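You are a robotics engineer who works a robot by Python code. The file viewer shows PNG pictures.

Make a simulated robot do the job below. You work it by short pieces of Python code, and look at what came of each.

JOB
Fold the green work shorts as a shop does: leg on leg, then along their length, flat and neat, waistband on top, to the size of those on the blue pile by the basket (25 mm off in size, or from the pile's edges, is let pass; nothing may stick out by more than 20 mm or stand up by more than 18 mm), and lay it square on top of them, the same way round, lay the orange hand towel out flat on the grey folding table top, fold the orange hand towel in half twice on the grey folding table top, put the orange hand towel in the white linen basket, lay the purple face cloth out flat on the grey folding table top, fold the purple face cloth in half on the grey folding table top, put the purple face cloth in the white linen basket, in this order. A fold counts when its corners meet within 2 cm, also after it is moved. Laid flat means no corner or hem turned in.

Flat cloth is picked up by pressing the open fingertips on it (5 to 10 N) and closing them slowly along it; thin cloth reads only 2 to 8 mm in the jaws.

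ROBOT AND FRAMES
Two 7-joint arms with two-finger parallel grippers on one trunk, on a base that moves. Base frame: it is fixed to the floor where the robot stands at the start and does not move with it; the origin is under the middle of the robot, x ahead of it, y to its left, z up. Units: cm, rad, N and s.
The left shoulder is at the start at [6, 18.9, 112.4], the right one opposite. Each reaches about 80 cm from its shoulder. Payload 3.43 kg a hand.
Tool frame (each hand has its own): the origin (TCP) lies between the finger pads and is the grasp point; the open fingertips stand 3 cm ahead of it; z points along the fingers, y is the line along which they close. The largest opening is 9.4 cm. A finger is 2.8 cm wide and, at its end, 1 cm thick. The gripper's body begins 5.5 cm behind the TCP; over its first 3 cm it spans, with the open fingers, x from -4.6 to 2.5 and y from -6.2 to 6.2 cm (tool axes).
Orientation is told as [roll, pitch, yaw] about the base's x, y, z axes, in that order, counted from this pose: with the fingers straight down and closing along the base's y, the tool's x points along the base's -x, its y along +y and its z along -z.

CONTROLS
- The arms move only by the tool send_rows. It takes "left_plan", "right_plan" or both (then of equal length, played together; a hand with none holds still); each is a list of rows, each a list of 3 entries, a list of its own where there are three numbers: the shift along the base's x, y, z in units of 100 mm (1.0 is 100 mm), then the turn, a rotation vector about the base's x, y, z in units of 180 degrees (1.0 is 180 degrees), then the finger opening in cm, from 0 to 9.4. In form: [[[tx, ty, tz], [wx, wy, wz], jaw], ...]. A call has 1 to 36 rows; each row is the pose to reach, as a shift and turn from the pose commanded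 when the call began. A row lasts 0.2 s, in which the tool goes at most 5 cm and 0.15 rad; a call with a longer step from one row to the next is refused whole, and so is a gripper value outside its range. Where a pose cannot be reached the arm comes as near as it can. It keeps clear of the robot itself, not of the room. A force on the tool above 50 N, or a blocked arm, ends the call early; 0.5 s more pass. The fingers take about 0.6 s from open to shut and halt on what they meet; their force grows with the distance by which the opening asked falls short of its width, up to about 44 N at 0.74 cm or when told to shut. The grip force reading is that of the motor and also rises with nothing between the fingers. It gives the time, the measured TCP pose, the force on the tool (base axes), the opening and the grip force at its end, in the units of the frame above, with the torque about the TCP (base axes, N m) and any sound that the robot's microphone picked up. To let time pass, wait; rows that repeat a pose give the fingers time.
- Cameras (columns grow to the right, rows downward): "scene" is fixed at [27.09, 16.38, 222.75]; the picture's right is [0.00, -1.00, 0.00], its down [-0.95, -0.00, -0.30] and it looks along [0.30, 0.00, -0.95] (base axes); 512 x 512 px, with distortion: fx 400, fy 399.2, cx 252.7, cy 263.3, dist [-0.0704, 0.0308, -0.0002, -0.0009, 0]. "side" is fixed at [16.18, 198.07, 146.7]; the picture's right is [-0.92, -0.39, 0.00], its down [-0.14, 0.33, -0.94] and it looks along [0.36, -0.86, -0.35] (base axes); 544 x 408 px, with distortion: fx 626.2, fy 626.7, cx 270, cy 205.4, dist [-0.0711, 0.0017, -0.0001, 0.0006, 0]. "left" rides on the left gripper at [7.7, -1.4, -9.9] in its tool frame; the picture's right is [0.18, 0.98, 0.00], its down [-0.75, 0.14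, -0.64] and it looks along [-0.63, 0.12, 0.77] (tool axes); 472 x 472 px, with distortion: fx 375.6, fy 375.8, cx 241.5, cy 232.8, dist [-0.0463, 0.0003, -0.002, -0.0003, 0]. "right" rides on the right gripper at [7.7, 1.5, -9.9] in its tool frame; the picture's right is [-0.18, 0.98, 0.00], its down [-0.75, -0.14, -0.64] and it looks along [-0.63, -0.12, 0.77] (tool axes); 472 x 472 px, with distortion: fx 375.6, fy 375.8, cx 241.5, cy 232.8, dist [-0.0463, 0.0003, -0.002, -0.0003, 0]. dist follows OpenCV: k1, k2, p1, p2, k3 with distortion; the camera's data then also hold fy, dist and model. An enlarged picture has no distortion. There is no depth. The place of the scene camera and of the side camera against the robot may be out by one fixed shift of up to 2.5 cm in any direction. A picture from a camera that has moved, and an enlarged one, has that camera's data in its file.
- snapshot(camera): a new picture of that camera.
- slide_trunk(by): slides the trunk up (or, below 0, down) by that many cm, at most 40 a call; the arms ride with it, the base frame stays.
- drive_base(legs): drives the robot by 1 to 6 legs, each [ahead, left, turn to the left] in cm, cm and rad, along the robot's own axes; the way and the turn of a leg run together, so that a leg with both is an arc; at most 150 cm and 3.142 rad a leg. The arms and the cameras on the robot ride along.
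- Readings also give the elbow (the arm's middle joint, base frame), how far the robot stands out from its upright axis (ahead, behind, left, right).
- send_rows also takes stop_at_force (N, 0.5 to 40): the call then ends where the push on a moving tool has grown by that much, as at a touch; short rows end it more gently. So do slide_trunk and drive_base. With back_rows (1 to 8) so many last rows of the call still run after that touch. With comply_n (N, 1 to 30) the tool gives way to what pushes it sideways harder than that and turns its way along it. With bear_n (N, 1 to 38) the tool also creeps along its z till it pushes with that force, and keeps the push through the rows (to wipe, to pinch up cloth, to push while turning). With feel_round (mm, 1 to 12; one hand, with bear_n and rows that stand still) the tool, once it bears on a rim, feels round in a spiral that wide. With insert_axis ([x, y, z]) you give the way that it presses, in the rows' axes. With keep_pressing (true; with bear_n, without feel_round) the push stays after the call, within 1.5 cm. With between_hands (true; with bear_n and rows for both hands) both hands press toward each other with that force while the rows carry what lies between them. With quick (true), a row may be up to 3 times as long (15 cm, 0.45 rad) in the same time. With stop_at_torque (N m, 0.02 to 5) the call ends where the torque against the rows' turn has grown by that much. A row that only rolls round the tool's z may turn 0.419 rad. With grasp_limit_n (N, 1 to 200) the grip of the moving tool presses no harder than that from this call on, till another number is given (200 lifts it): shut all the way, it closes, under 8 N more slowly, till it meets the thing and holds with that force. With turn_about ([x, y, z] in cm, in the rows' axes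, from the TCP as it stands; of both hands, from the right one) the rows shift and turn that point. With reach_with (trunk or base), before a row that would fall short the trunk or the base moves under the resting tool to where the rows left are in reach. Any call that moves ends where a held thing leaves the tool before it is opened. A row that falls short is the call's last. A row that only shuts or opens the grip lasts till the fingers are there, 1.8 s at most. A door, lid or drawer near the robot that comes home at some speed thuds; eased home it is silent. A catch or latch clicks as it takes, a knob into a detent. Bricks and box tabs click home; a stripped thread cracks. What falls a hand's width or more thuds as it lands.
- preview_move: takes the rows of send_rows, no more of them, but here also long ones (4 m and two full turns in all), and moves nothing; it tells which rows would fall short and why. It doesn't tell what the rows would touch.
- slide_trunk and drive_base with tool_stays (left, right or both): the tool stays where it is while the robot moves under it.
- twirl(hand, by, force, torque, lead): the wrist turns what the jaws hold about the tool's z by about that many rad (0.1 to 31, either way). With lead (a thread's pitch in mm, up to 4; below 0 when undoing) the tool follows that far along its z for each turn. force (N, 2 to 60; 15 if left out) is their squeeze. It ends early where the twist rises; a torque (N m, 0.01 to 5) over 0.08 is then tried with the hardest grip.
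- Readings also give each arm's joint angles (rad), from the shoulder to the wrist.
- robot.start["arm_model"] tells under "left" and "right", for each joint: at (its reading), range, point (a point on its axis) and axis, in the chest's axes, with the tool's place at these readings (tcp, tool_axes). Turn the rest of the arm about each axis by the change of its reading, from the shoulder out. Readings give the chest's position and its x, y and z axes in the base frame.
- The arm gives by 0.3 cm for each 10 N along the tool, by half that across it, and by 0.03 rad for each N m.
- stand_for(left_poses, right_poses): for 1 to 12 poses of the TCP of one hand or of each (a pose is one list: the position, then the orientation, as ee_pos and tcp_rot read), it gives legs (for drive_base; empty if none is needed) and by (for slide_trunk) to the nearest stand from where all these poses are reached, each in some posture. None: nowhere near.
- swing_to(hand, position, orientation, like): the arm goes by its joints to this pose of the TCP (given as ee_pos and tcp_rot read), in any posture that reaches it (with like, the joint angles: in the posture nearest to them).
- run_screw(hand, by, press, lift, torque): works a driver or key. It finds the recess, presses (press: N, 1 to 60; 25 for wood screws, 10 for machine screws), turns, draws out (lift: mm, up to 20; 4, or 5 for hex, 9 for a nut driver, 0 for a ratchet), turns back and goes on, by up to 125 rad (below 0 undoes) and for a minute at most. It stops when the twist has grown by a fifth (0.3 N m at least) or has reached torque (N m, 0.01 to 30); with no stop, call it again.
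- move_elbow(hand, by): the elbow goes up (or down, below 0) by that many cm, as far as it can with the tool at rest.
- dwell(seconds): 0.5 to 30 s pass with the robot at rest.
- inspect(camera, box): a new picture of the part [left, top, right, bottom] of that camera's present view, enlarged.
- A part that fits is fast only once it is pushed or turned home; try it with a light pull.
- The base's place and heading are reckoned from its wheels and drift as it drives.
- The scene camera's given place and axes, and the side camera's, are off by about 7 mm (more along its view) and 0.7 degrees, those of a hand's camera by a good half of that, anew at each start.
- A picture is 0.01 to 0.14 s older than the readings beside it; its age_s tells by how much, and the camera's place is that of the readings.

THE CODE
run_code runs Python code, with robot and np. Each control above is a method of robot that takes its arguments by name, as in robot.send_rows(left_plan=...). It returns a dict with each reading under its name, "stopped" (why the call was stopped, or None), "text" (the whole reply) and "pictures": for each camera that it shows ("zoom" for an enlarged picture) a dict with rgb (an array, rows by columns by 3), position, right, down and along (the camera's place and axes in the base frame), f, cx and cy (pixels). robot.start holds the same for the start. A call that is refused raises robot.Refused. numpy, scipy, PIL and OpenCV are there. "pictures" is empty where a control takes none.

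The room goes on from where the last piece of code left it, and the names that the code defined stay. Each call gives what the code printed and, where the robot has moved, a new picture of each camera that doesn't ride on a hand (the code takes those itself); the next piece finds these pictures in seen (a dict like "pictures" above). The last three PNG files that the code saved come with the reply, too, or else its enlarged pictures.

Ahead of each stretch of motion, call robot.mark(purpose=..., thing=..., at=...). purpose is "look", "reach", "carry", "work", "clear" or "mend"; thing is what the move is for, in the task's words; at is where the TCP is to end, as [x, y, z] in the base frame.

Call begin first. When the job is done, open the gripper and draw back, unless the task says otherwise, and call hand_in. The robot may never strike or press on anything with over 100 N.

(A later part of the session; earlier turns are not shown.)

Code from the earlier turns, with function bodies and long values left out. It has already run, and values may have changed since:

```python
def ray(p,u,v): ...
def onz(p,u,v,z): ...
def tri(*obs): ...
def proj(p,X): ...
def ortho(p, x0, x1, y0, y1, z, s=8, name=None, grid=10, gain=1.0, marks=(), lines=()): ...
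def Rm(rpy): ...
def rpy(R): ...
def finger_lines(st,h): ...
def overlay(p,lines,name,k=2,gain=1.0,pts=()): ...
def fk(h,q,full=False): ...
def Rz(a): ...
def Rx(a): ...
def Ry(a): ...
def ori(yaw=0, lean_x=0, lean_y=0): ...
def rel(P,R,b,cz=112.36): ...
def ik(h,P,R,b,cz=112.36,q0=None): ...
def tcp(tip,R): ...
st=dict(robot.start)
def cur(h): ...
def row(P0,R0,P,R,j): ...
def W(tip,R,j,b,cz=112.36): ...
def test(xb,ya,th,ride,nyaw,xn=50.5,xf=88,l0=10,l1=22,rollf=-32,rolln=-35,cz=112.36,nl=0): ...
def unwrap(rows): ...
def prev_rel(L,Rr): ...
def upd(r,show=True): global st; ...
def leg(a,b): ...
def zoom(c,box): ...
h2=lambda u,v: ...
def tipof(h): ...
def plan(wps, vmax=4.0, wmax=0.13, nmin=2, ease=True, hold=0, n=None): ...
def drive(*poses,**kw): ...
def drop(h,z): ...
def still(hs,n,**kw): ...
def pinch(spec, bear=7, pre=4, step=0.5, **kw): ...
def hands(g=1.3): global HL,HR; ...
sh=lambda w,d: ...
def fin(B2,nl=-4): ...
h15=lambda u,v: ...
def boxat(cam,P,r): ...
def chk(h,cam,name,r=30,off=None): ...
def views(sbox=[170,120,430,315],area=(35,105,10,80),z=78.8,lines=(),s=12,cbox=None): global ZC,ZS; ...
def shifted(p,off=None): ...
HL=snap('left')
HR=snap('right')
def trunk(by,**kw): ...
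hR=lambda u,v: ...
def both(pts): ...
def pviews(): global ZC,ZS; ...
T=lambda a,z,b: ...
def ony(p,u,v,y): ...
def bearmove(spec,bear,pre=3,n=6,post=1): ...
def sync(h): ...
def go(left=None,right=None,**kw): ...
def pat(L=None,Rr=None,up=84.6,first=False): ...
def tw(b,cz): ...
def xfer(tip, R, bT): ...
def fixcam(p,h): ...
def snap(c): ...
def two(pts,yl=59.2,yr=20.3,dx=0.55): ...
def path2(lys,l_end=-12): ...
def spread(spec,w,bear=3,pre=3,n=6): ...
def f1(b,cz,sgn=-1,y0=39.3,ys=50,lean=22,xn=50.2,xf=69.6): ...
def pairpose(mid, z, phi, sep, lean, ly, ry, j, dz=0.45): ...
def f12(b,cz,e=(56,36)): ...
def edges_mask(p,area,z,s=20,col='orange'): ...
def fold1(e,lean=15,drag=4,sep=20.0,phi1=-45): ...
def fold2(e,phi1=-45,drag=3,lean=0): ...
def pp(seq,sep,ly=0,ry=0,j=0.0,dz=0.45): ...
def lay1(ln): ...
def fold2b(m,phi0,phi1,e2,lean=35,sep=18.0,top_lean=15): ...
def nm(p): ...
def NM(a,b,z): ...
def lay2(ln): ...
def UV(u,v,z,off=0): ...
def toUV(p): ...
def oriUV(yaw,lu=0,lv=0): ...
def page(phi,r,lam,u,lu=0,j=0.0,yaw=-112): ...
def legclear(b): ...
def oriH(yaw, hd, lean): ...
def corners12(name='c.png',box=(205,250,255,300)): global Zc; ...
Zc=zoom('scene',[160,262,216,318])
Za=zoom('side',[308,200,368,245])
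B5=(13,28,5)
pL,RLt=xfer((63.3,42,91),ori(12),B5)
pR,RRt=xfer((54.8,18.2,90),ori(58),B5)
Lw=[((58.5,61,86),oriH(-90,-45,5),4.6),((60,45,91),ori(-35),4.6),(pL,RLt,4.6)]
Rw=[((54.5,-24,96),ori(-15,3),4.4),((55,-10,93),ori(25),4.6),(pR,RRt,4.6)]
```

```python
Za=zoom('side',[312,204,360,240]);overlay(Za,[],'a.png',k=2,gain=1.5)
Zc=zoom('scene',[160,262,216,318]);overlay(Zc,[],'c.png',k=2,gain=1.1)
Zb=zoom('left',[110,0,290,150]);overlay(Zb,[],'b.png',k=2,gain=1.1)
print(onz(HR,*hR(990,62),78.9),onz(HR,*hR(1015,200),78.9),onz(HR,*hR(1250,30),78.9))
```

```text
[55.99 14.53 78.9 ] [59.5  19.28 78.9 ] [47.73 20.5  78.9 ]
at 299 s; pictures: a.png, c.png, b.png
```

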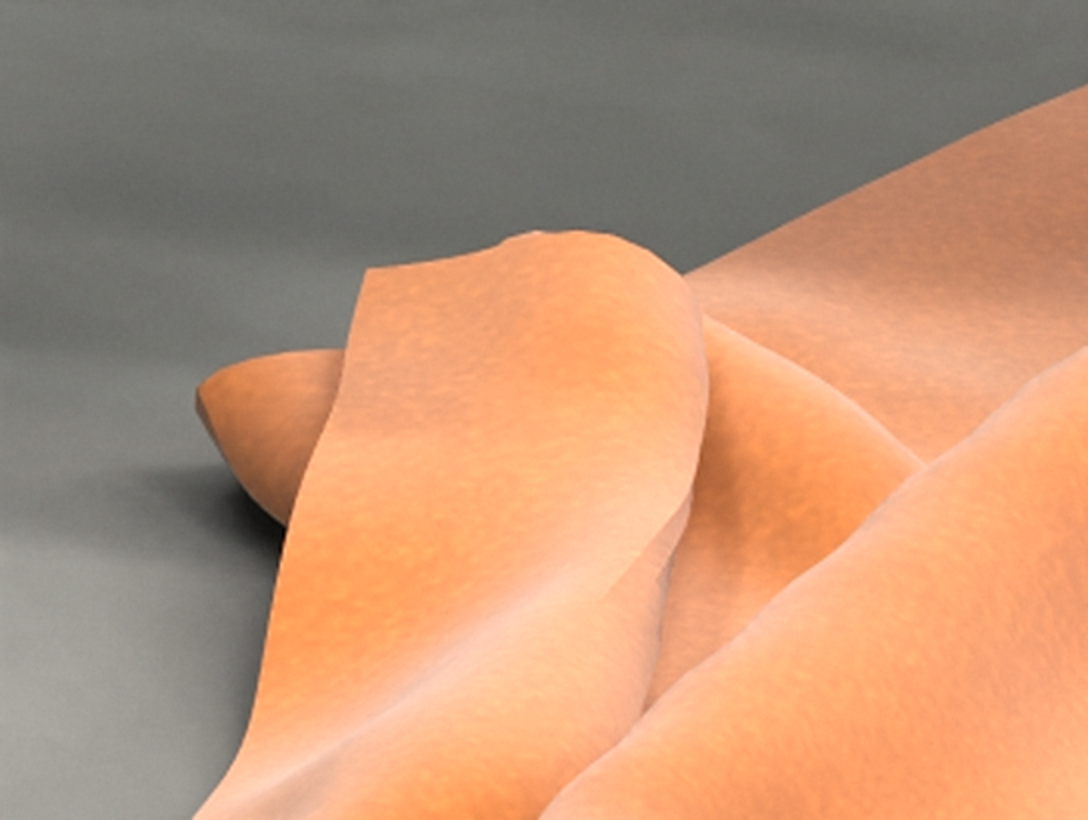

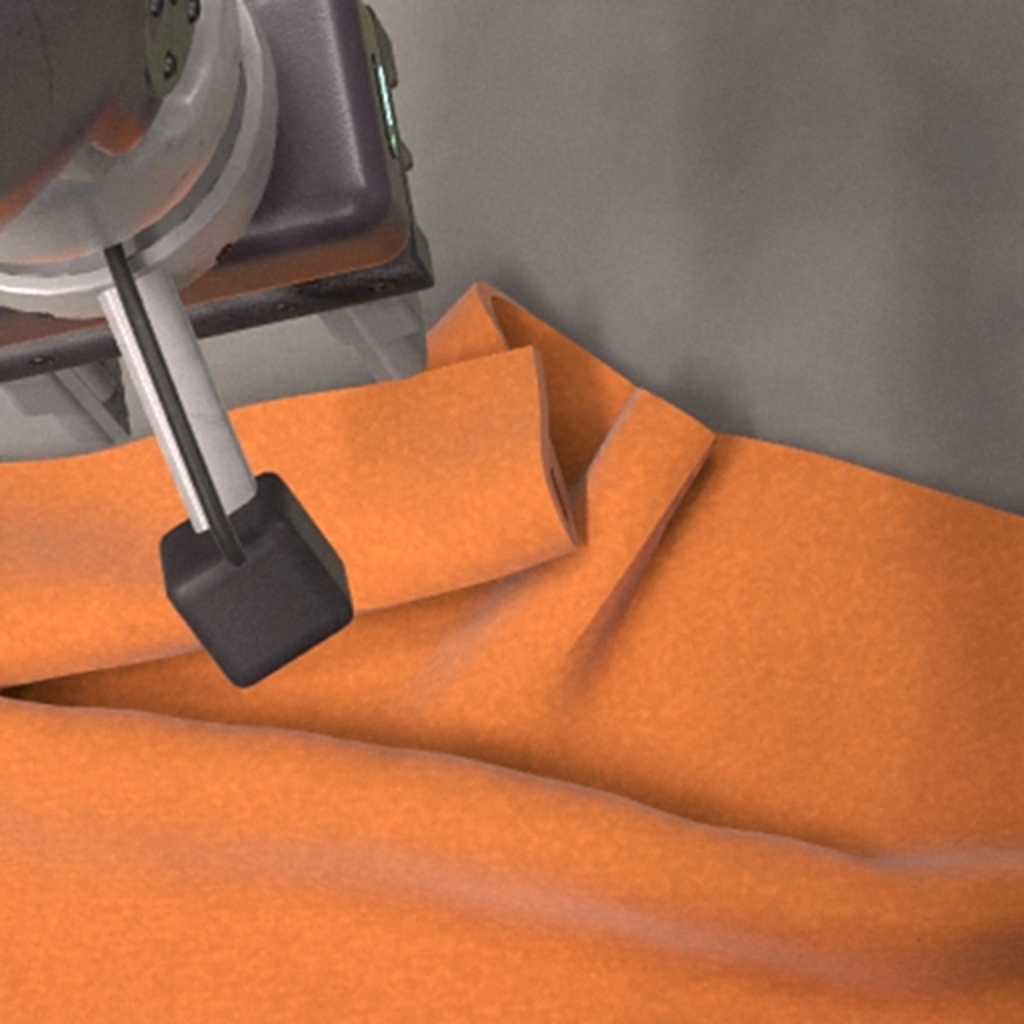

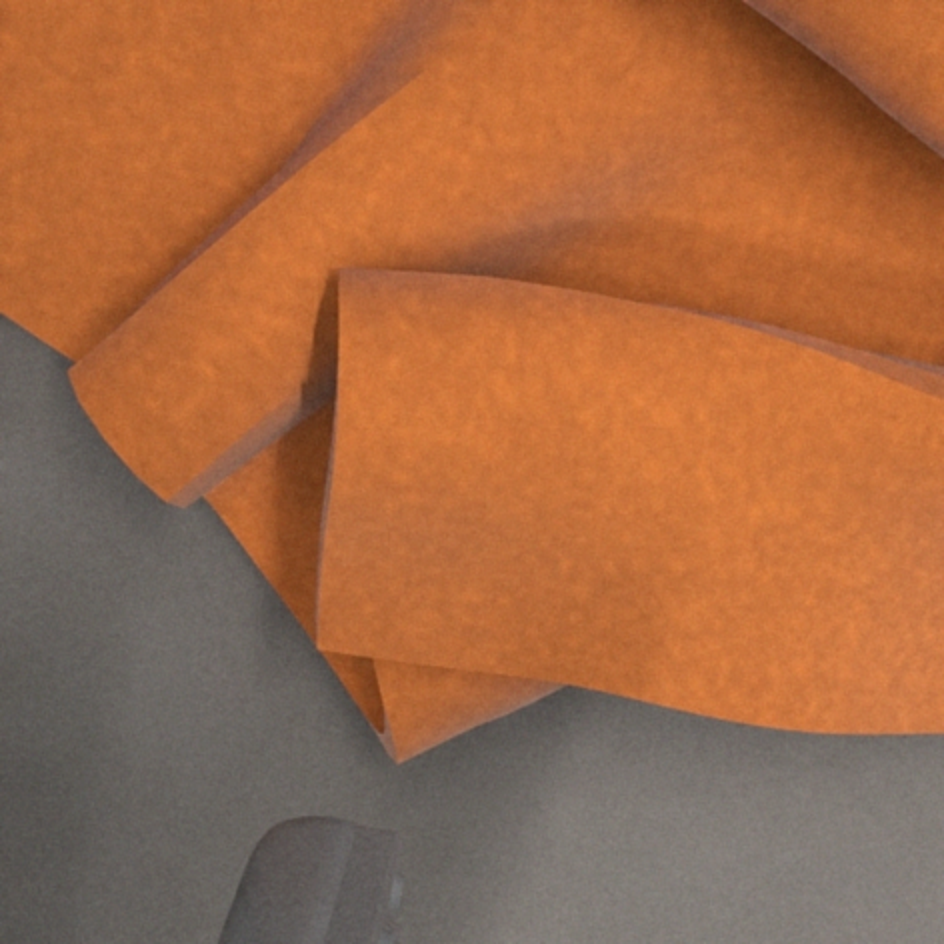

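```python
c2=tri((Za,*h2(367,268)),(Zc,*h2(533,347)));rb=tri((Za,*h2(197,390)),(Zc,*h2(480,284)));ra=tri((Za,*h2(690,280)),(Zc,*h2(582,545)))
print(c2,rb,ra)
Zb=fixcam(Zb,'left')
for nme,uv,z in [('c2',(319,650),c2[0][2]-0.4),('rollA',(340,270),ra[0][2]-0.4),('rollB',(398,760),rb[0][2]-0.4),('edge',(800,732),c2[0][2]-1.2)]:
    print(nme,onz(Zb,*h2(*uv),z))
print(onz(HL,*h15(255,161),c2[0][2]-0.4))
```

```text
(array([65.18, 39.89, 81.13]), [0.1, 0.1]) (array([66.9 , 41.28, 79.72]), [0.11, 0.11]) (array([61.21, 38.72, 81.11]), [0.22, 0.22])
c2 [66.12 38.77 80.73]
rollA [61.97 37.84 80.71]
rollB [67.79 40.11 79.32]
edge [65.11 44.81 79.93]
[66.08 38.78 80.73]
at 299 s; pictures: none, as the robot has not moved
```

```python
views(sbox=[150,120,420,330],area=(35,105,0,95),z=78.8,s=9)
```

```text
at 299 s; pictures: s.png, t.png
```

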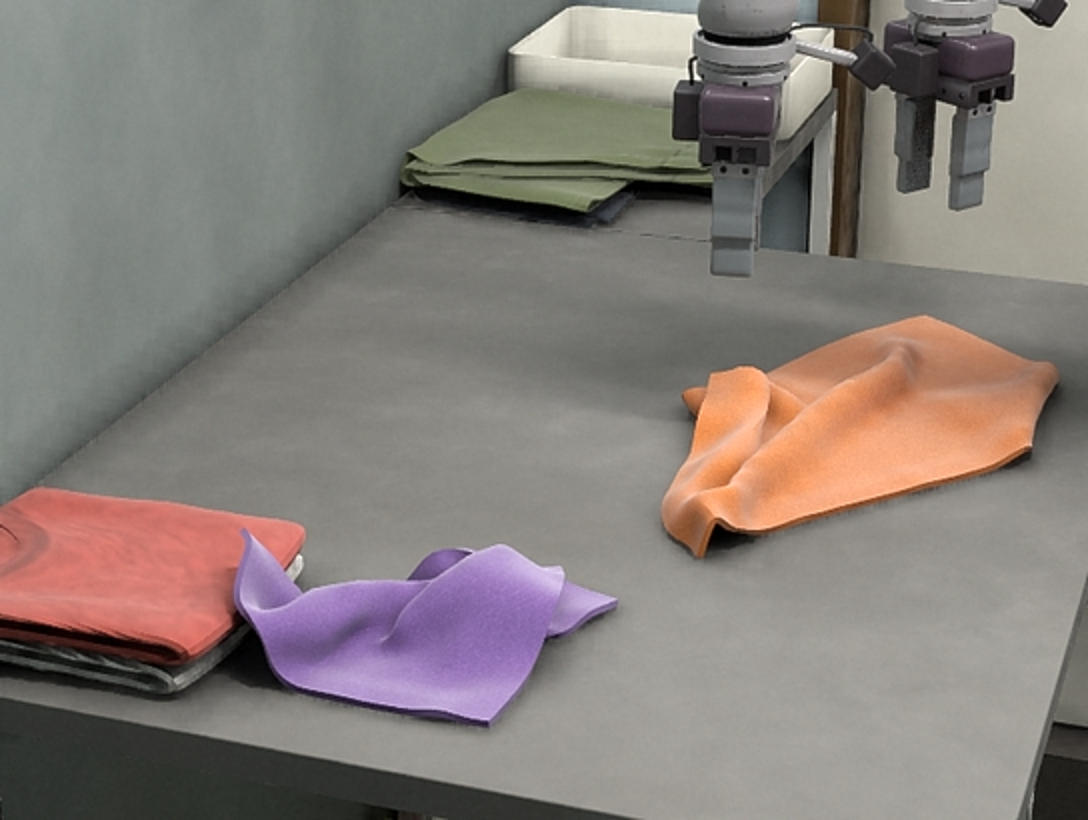

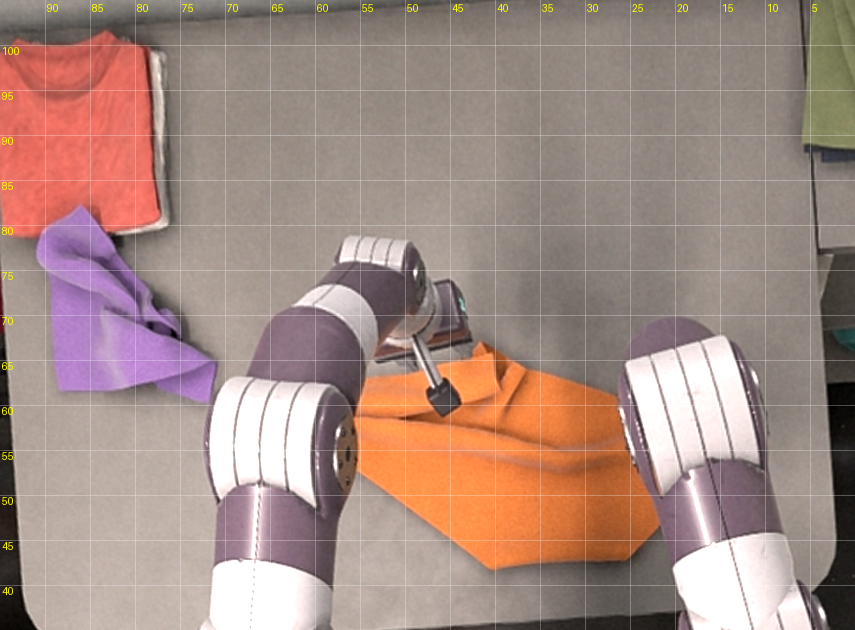

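```python
hands()
overlay(HL,drop('left',80.5),'a.png',k=2,gain=1.4)
overlay(HR,drop('right',78.8),'b.png',k=2,gain=1.1)
Z=zoom('side',[300,190,410,270]);overlay(Z,[],'s.png',gain=1.4)
print(tipof('left'),tipof('right'))
```

```text
[63.29 42.51 90.98] [54.79 18.57 89.99]
at 299 s; pictures: a.png, b.png, s.png
```

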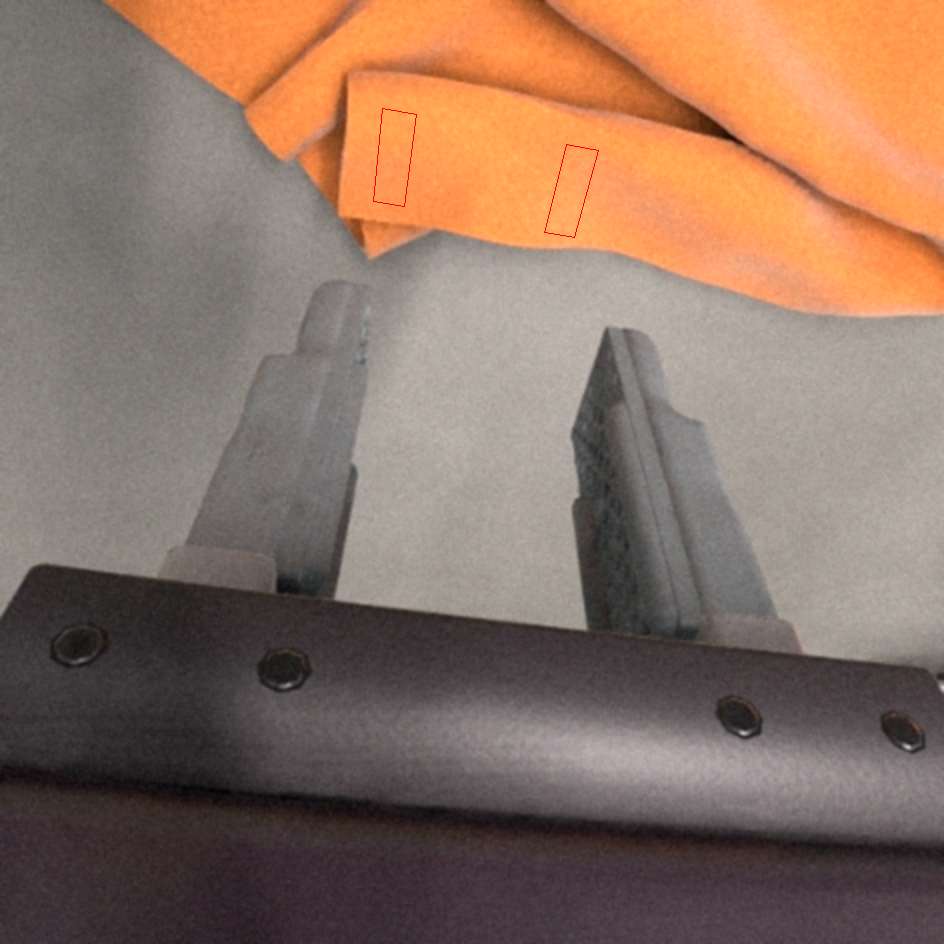

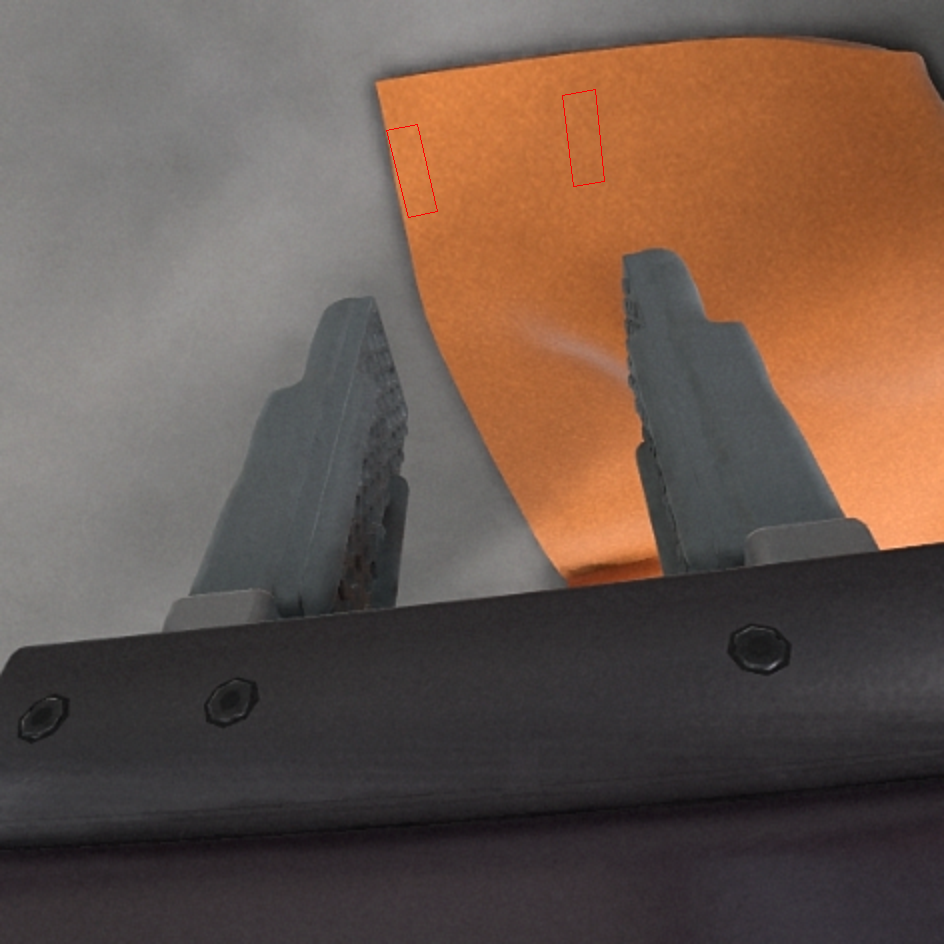

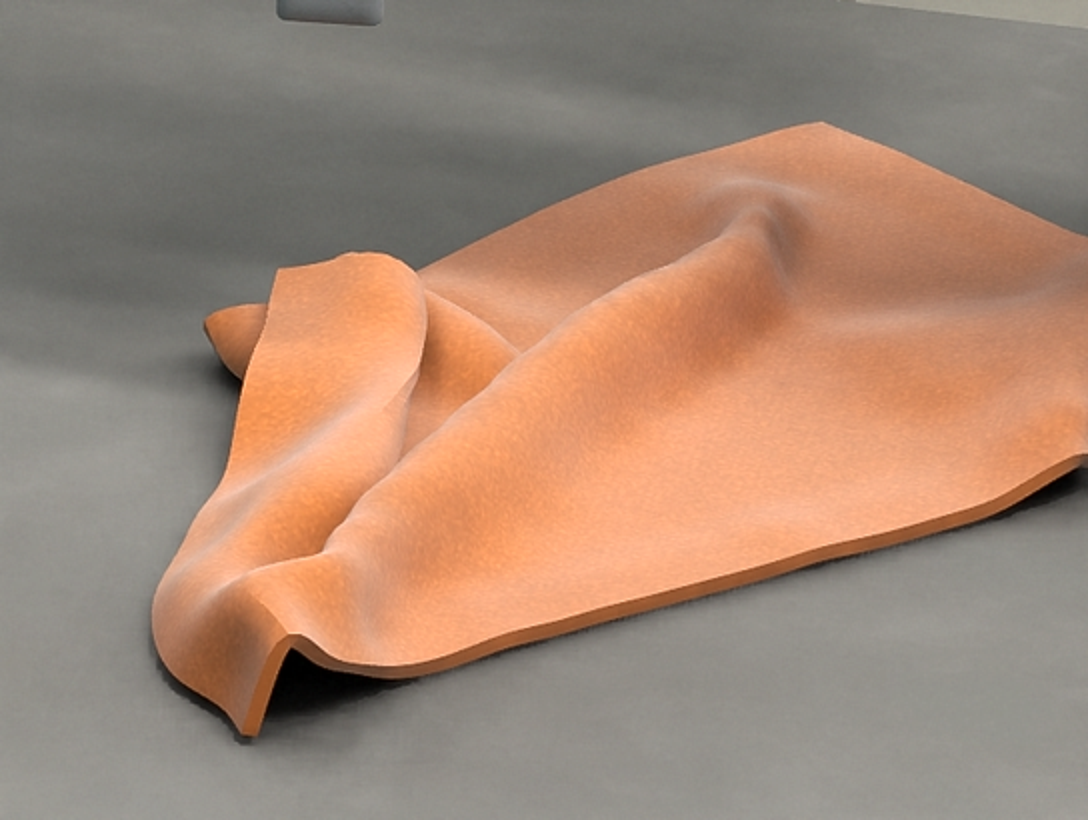

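```python
robot.mark(purpose='reach',thing='orange hand towel',at=[64.0,42.2,81.9])
r=go(left=[((64.0,42.2,83),ori(12),4.6),((64.0,42.2,79.7),ori(12),4.6)],right=[((54.55,18.1,82.5),ori(56),4.6),((54.55,18.1,79.4),ori(56),4.6)],vmax=2.5)
print(r['stopped'],tipof('left'),tipof('right'),st['left_ft_force'],st['right_ft_force'])
r=pinch({'left':(0,0,0),'right':(0,0,0)},bear=6,pre=4)
print(r['stopped'],tipof('left'),tipof('right'),st['left_ft_force'],st['right_ft_force'],st['left_gripper_width'],st['right_gripper_width'])
hands()
Z=zoom('side',[300,190,410,270]);overlay(Z,[],'s.png',gain=1.4)
```

```text
t 300.8 stopped: None base [13.2, 27.91, 0.083] cz [13.29, 28.2, 123.06]
  left tip [63.95 42.06 79.65] rot [-0.002, 0.004, 0.21] F [-0.1, 0.3, 0.6] jaw 4.55 grip 0.0
  right tip [54.52 18.02 79.31] rot [0.003, 0.002, 0.981] F [0.1, 0.0, 0.2] jaw 4.5 grip 0.0
  extra {"left joints allow a turn about the tool's z of": [3.316, -2.618], "right joints allow a turn about the tool's z of": [6.283, -2.269]}
None [63.95 42.06 79.65] [54.52 18.02 79.31] [-0.1, 0.3, 0.6] [0.1, 0.0, 0.2]
t 306.2 stopped: None base [13.2, 27.91, 0.083] cz [13.17, 28.23, 123.04]
  left tip [64.06 42.08 79.18] rot [0.002, -0.002, 0.211] F [1.1, 1.2, 6.6] jaw 0.91 grip 39.3
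  right tip [54.52 18.08 78.51] rot [-0.002, -0.003, 0.981] F [-0.8, 0.0, 5.3] jaw 0.42 grip 43.8
  extra {'left_mean force': [0.56, 0.59, 5.08], 'right_mean force': [-0.11, -0.21, 4.53], "left joints allow a turn about the tool's z of": [3.316, -2.618], "right joints allow a turn about the tool's z of": [6.283, -2.269]}
None [64.06 42.08 79.18] [54.52 18.08 78.51] [1.1, 1.2, 6.6] [-0.8, 0.0, 5.3] 0.91 0.42
at 306 s; pictures: scene, side, hands.png, s.png
```

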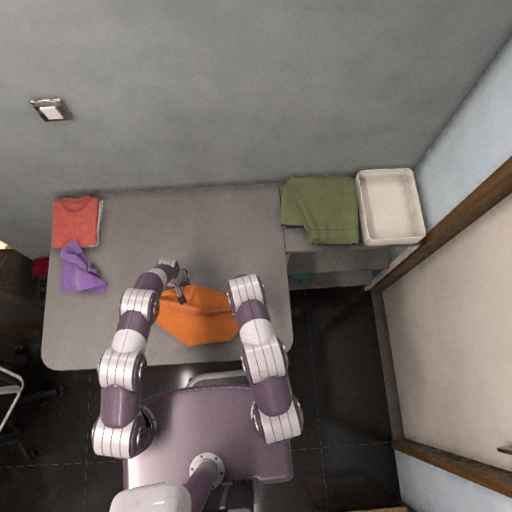

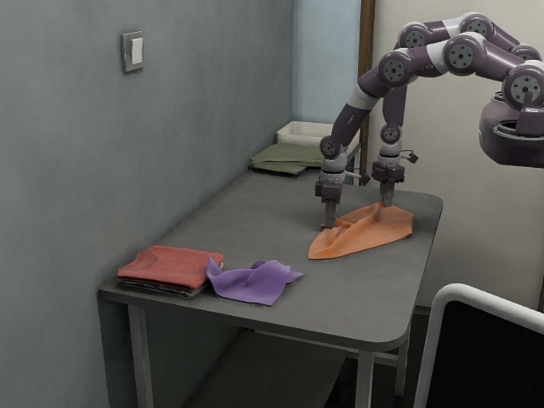

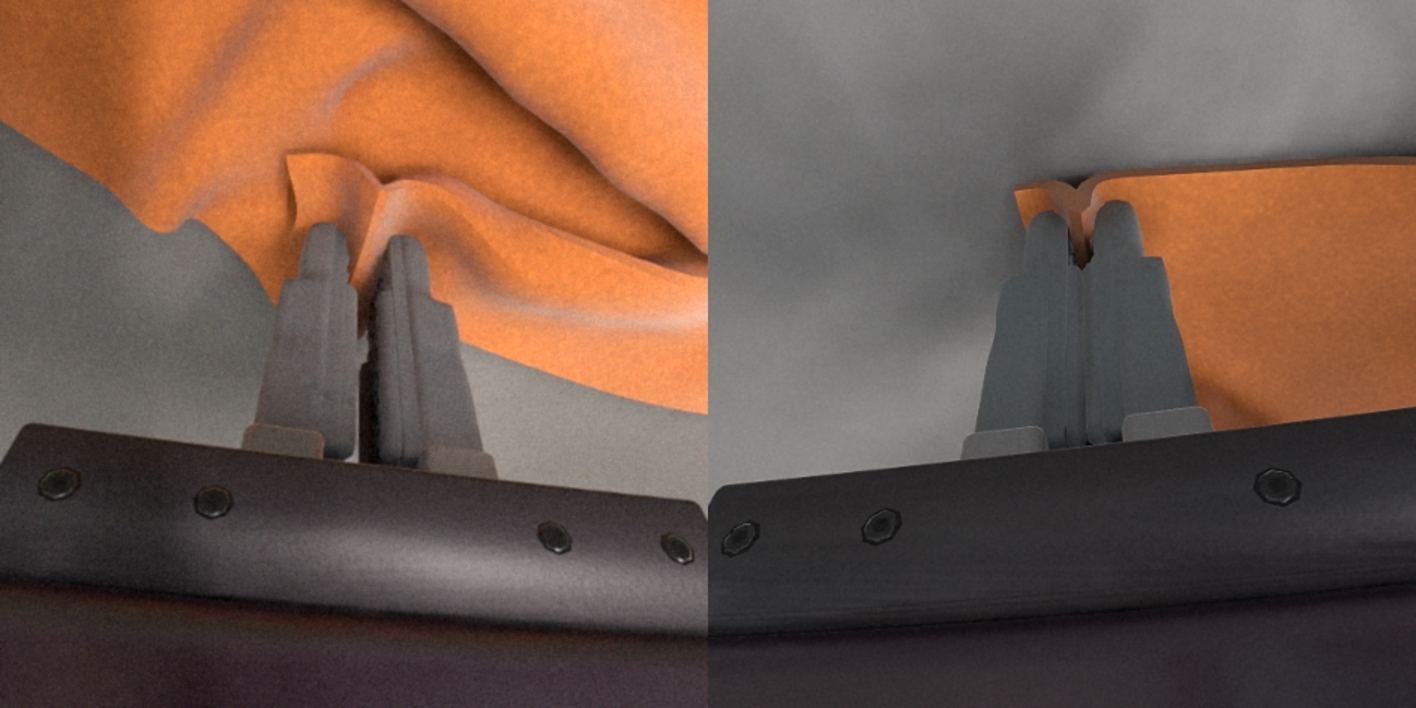

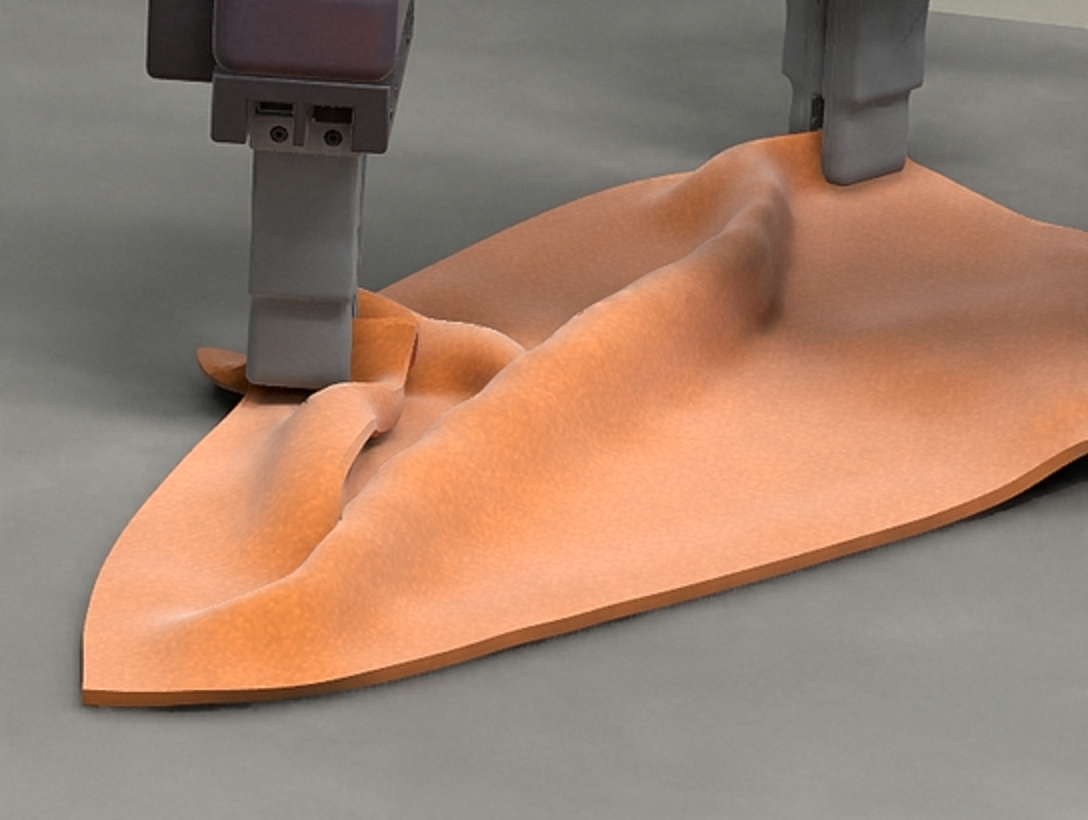

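```python
robot.mark(purpose='work',thing='orange hand towel',at=[51,44,108])
L=[((63.5,42.2,84),ori(18),0),((58,43,95),ori(55),0),((51,44,105),ori(90),0)]
R_=[((54.4,17.8,83.5),ori(58),0),((53,16,95),ori(75),0),((51,14.5,105.4),ori(90),0)]
r=go(left=L,right=R_,vmax=2.6)
hands()
Z=zoom('side',[270,70,470,270]);overlay(Z,[],'s.png',gain=1.4)
```

```text
t 309.5 stopped: None base [13.2, 27.91, 0.083] cz [13.13, 28.22, 123.03]
  left tip [ 50.89  43.93 105.08] rot [-0.002, 0.004, 1.562] F [-0.2, -3.6, -0.2] jaw 0.81 grip 35.9
  right tip [ 51.04  14.52 105.47] rot [0.002, -0.005, 1.564] F [0.2, 3.6, -0.6] jaw 0.42 grip 44.2
  extra {"left joints allow a turn about the tool's z of": [4.538, -1.222], "right joints allow a turn about the tool's z of": [4.363, -1.571]}
at 311 s; pictures: scene, side, hands.png, s.png
```

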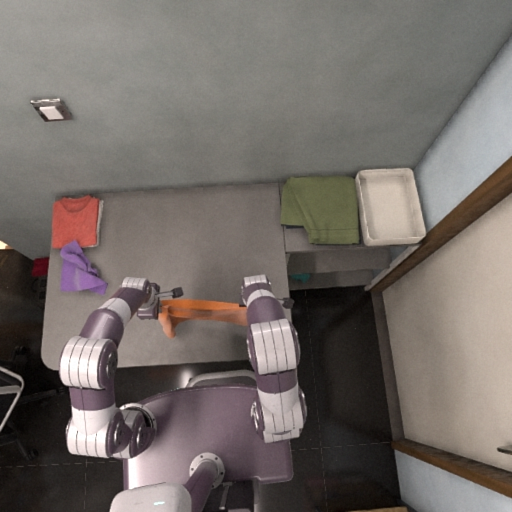

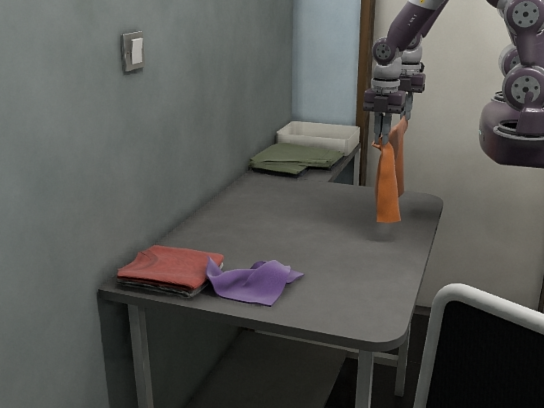

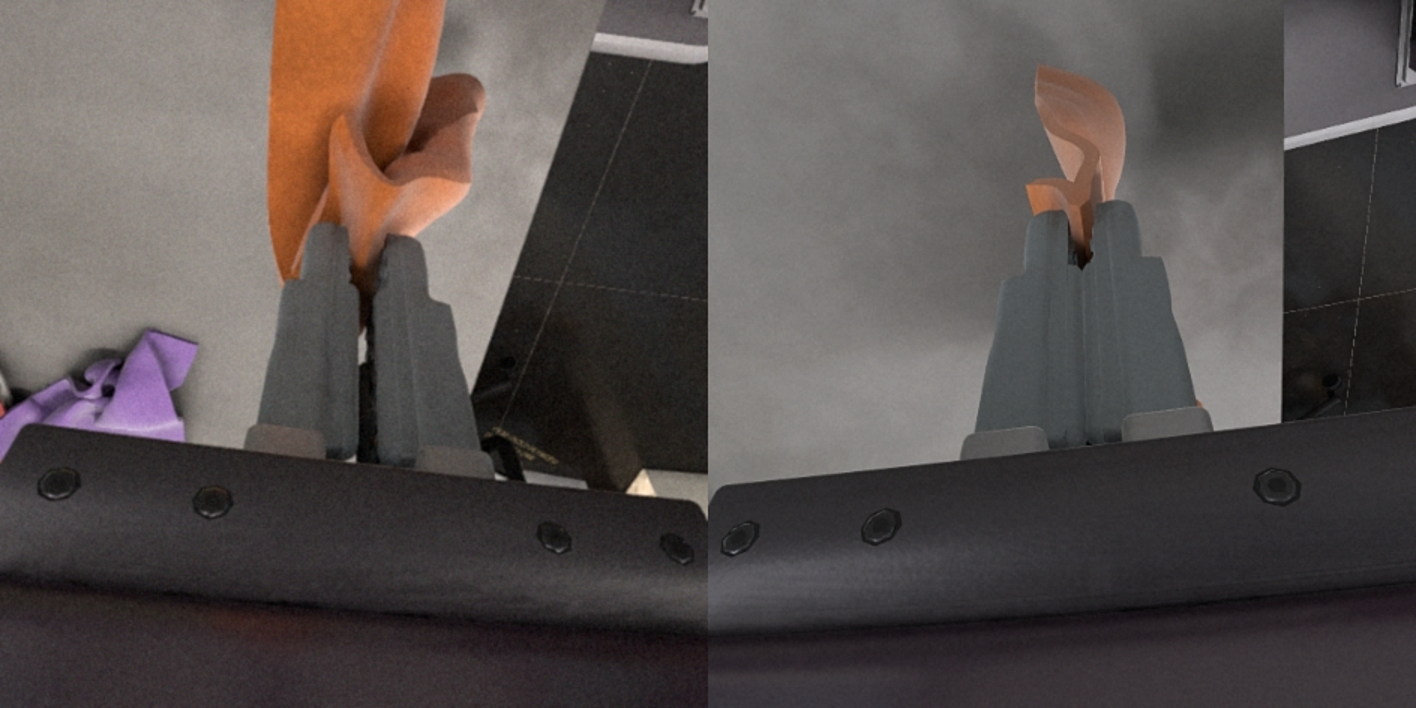

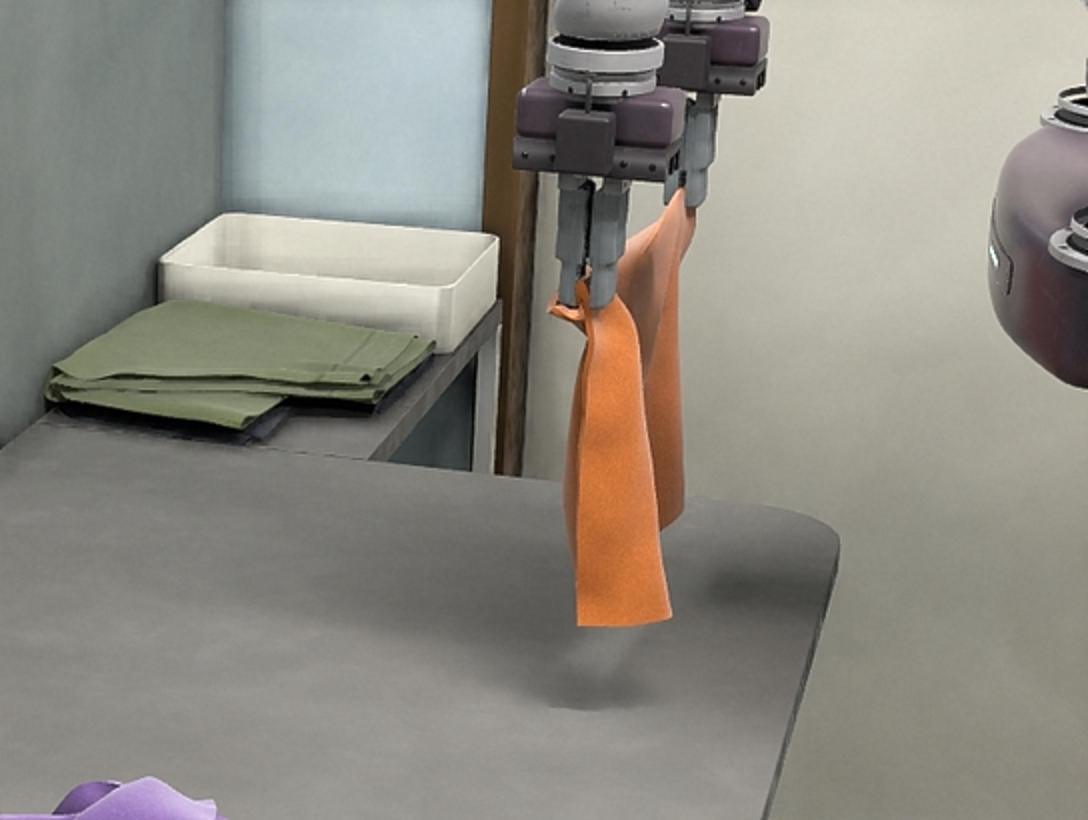

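```python
r=go(left=[((51,48.5,105),ori(90),0)],right=[((51,11.5,105.4),ori(90),0)],vmax=0.5,ease=False,stop_at_force=6)
hands()
Z=zoom('side',[330,110,430,230]);overlay(Z,[],'s.png',gain=1.4)
```

```text
t 314.6 stopped: stopped in row 4 (left hand): the force on the tool changed by as much as was asked; the commanded pose now lies on the row's line, as far along as the tool got base [13.2, 27.91, 0.083] cz [13.15, 28.21, 123.03]
  left tip [ 50.81  44.49 105.1 ] rot [-0.004, 0.012, 1.566] F [-0.1, -5.4, 0.2] jaw 0.81 grip 36.4
  right tip [ 51.05  14.16 105.46] rot [0.002, -0.007, 1.564] F [0.0, 6.2, -0.6] jaw 0.42 grip 44.0
  extra {"left joints allow a turn about the tool's z of": [4.538, -1.222], "right joints allow a turn about the tool's z of": [4.363, -1.571], 'stopped in row 4 (left hand)': "the force on the tool changed by as much as was asked; the commanded pose now lies on the row's line, as far along as the tool got"}
at 316 s; pictures: scene, side, hands.png, s.png
```

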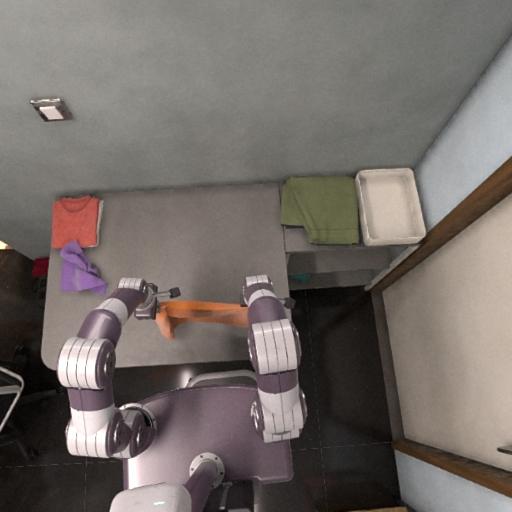

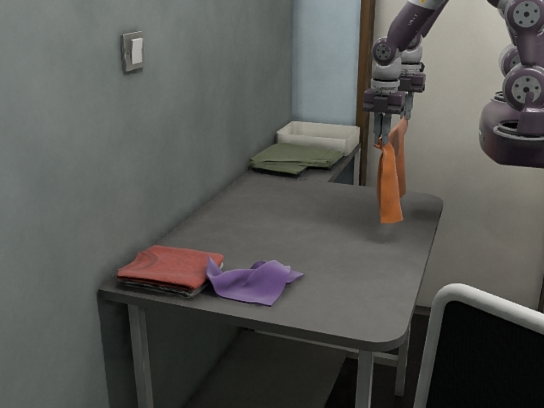

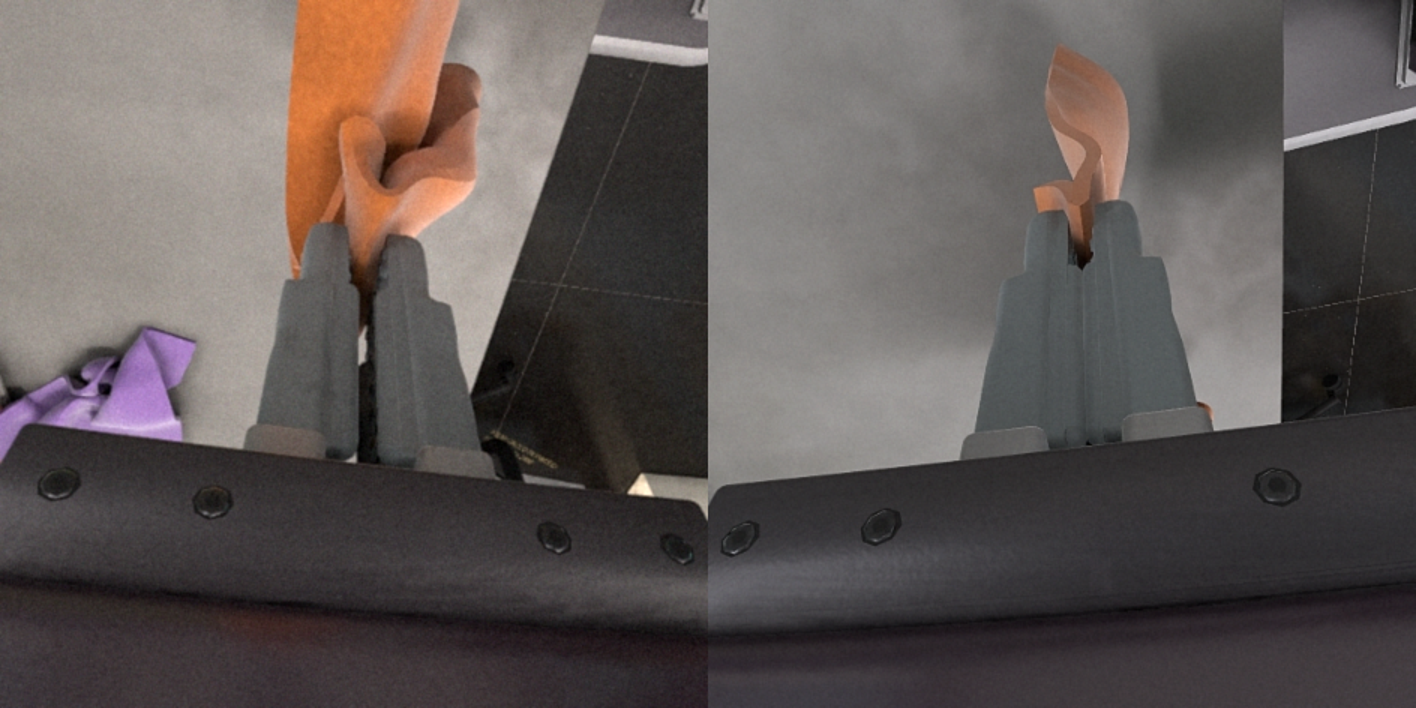

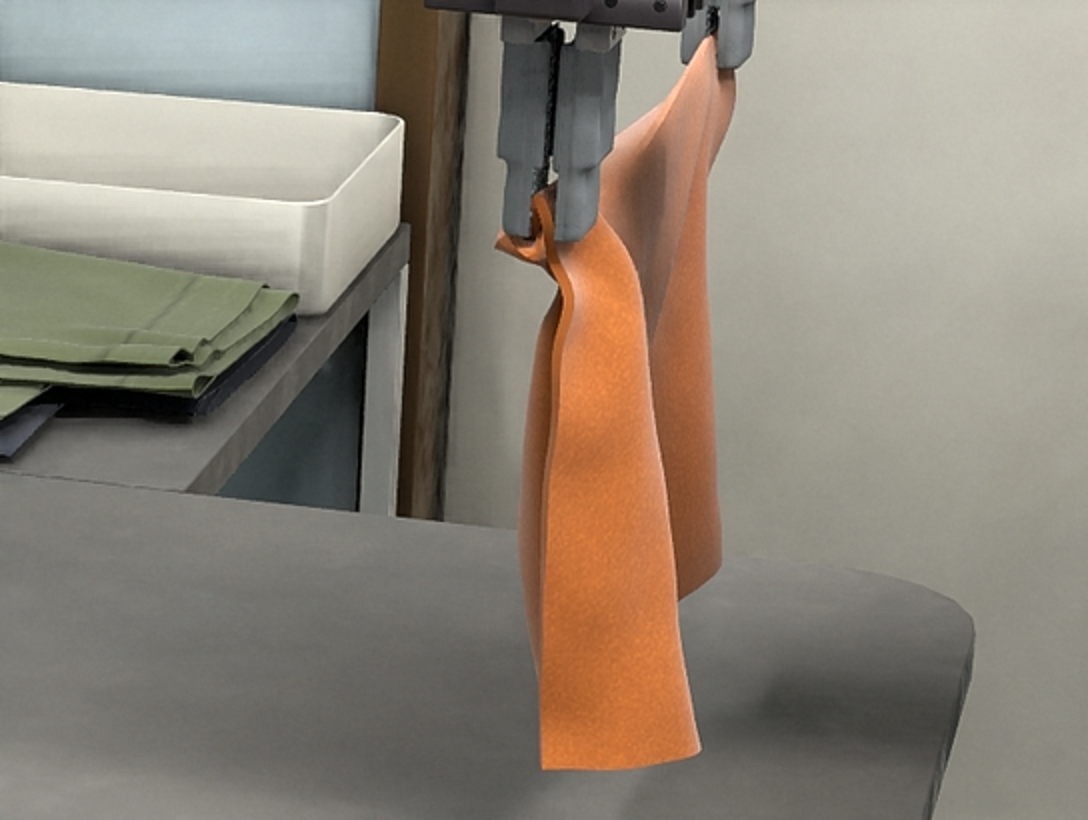

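```python
robot.mark(purpose='mend',thing='orange hand towel',at=[51,47.5,108])
t=tipof('left')
r=go(left=[((51,t[1]+3.0,105.1),ori(90),0)],n=12,ease=False,stop_at_force=5,grasp_limit_n=6)
hands()
Z=zoom('side',[330,110,430,230]);overlay(Z,[],'s.png',gain=1.4)
```

```text
t 318.7 stopped: None base [13.2, 27.91, 0.083] cz [13.15, 28.23, 123.03]
  left tip [ 51.15  47.44 105.05] rot [0.002, -0.012, 1.57] F [-0.1, -0.8, -0.1] jaw 0.99 grip 4.3
  right tip [ 51.04  14.08 105.41] rot [0.004, -0.002, 1.567] F [0.2, 1.1, -0.3] jaw 0.42 grip 43.7
  extra {"left joints allow a turn about the tool's z of": [4.538, -1.396]}
at 320 s; pictures: scene, side, hands.png, s.png
```

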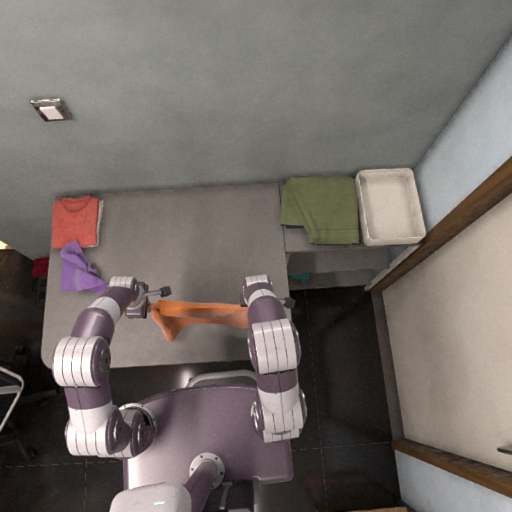

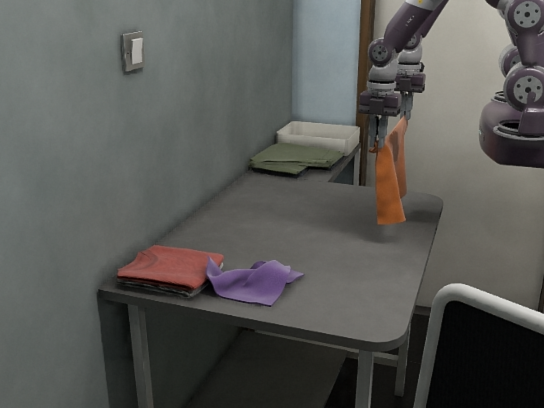

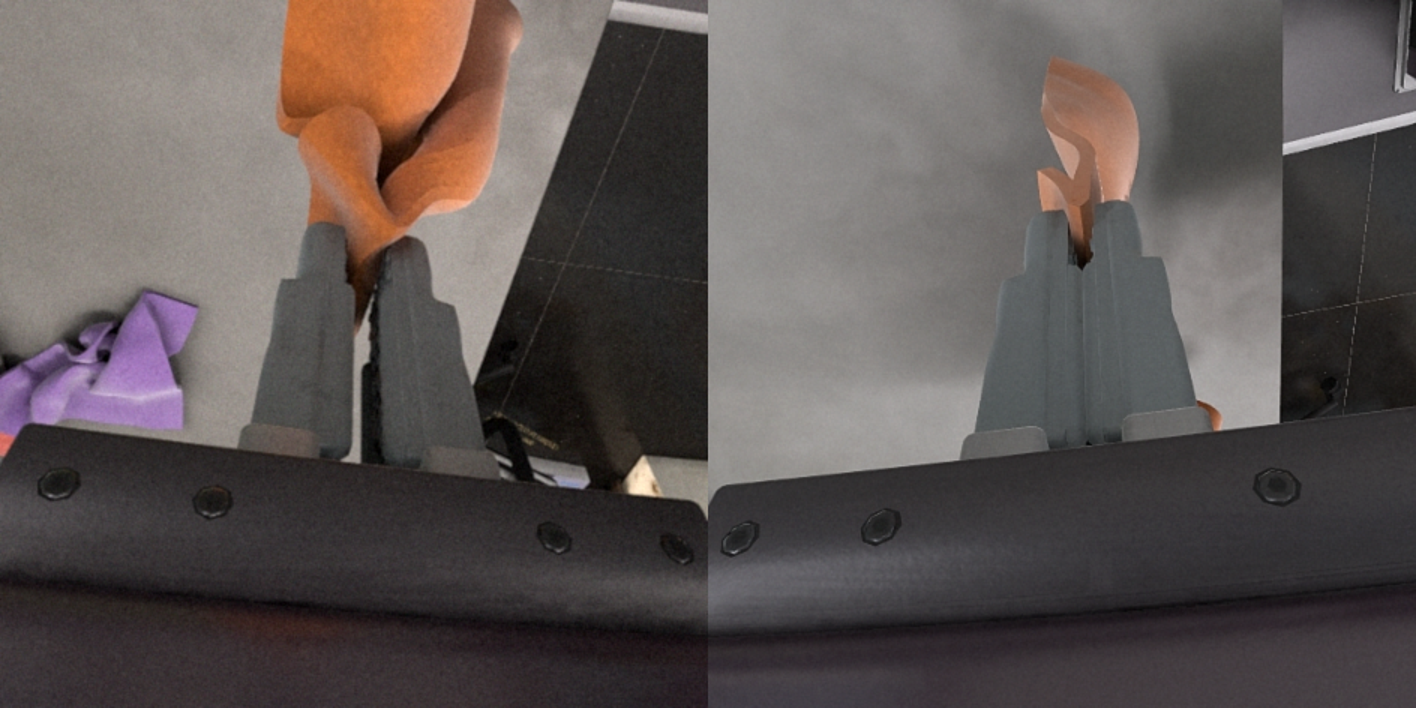

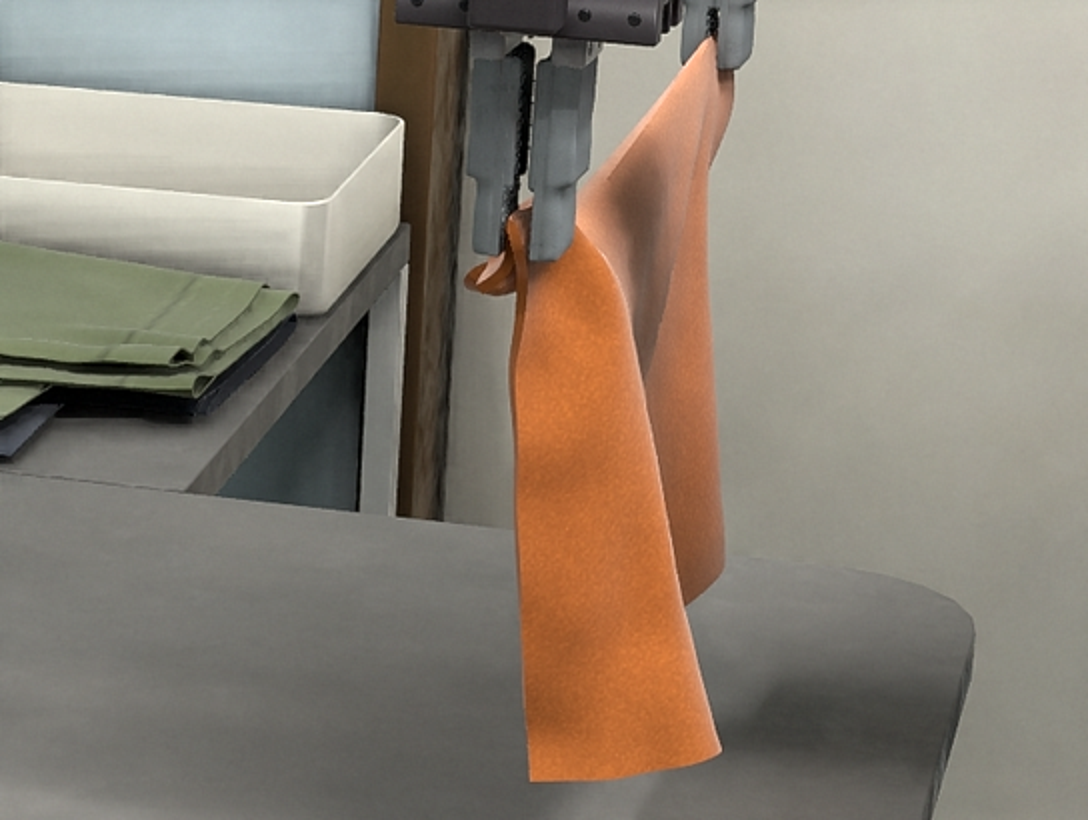

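```python
Z=zoom('side',[362,120,402,160]);overlay(Z,[],'s.png',gain=1.4)
Z2=zoom('left',[150,20,370,240]);overlay(Z2,[],'a.png',gain=1.4)
Z3=zoom('scene',[130,275,200,345]);overlay(Z3,[],'b.png',gain=1.3)
```

```text
at 321 s; pictures: s.png, a.png, b.png
```

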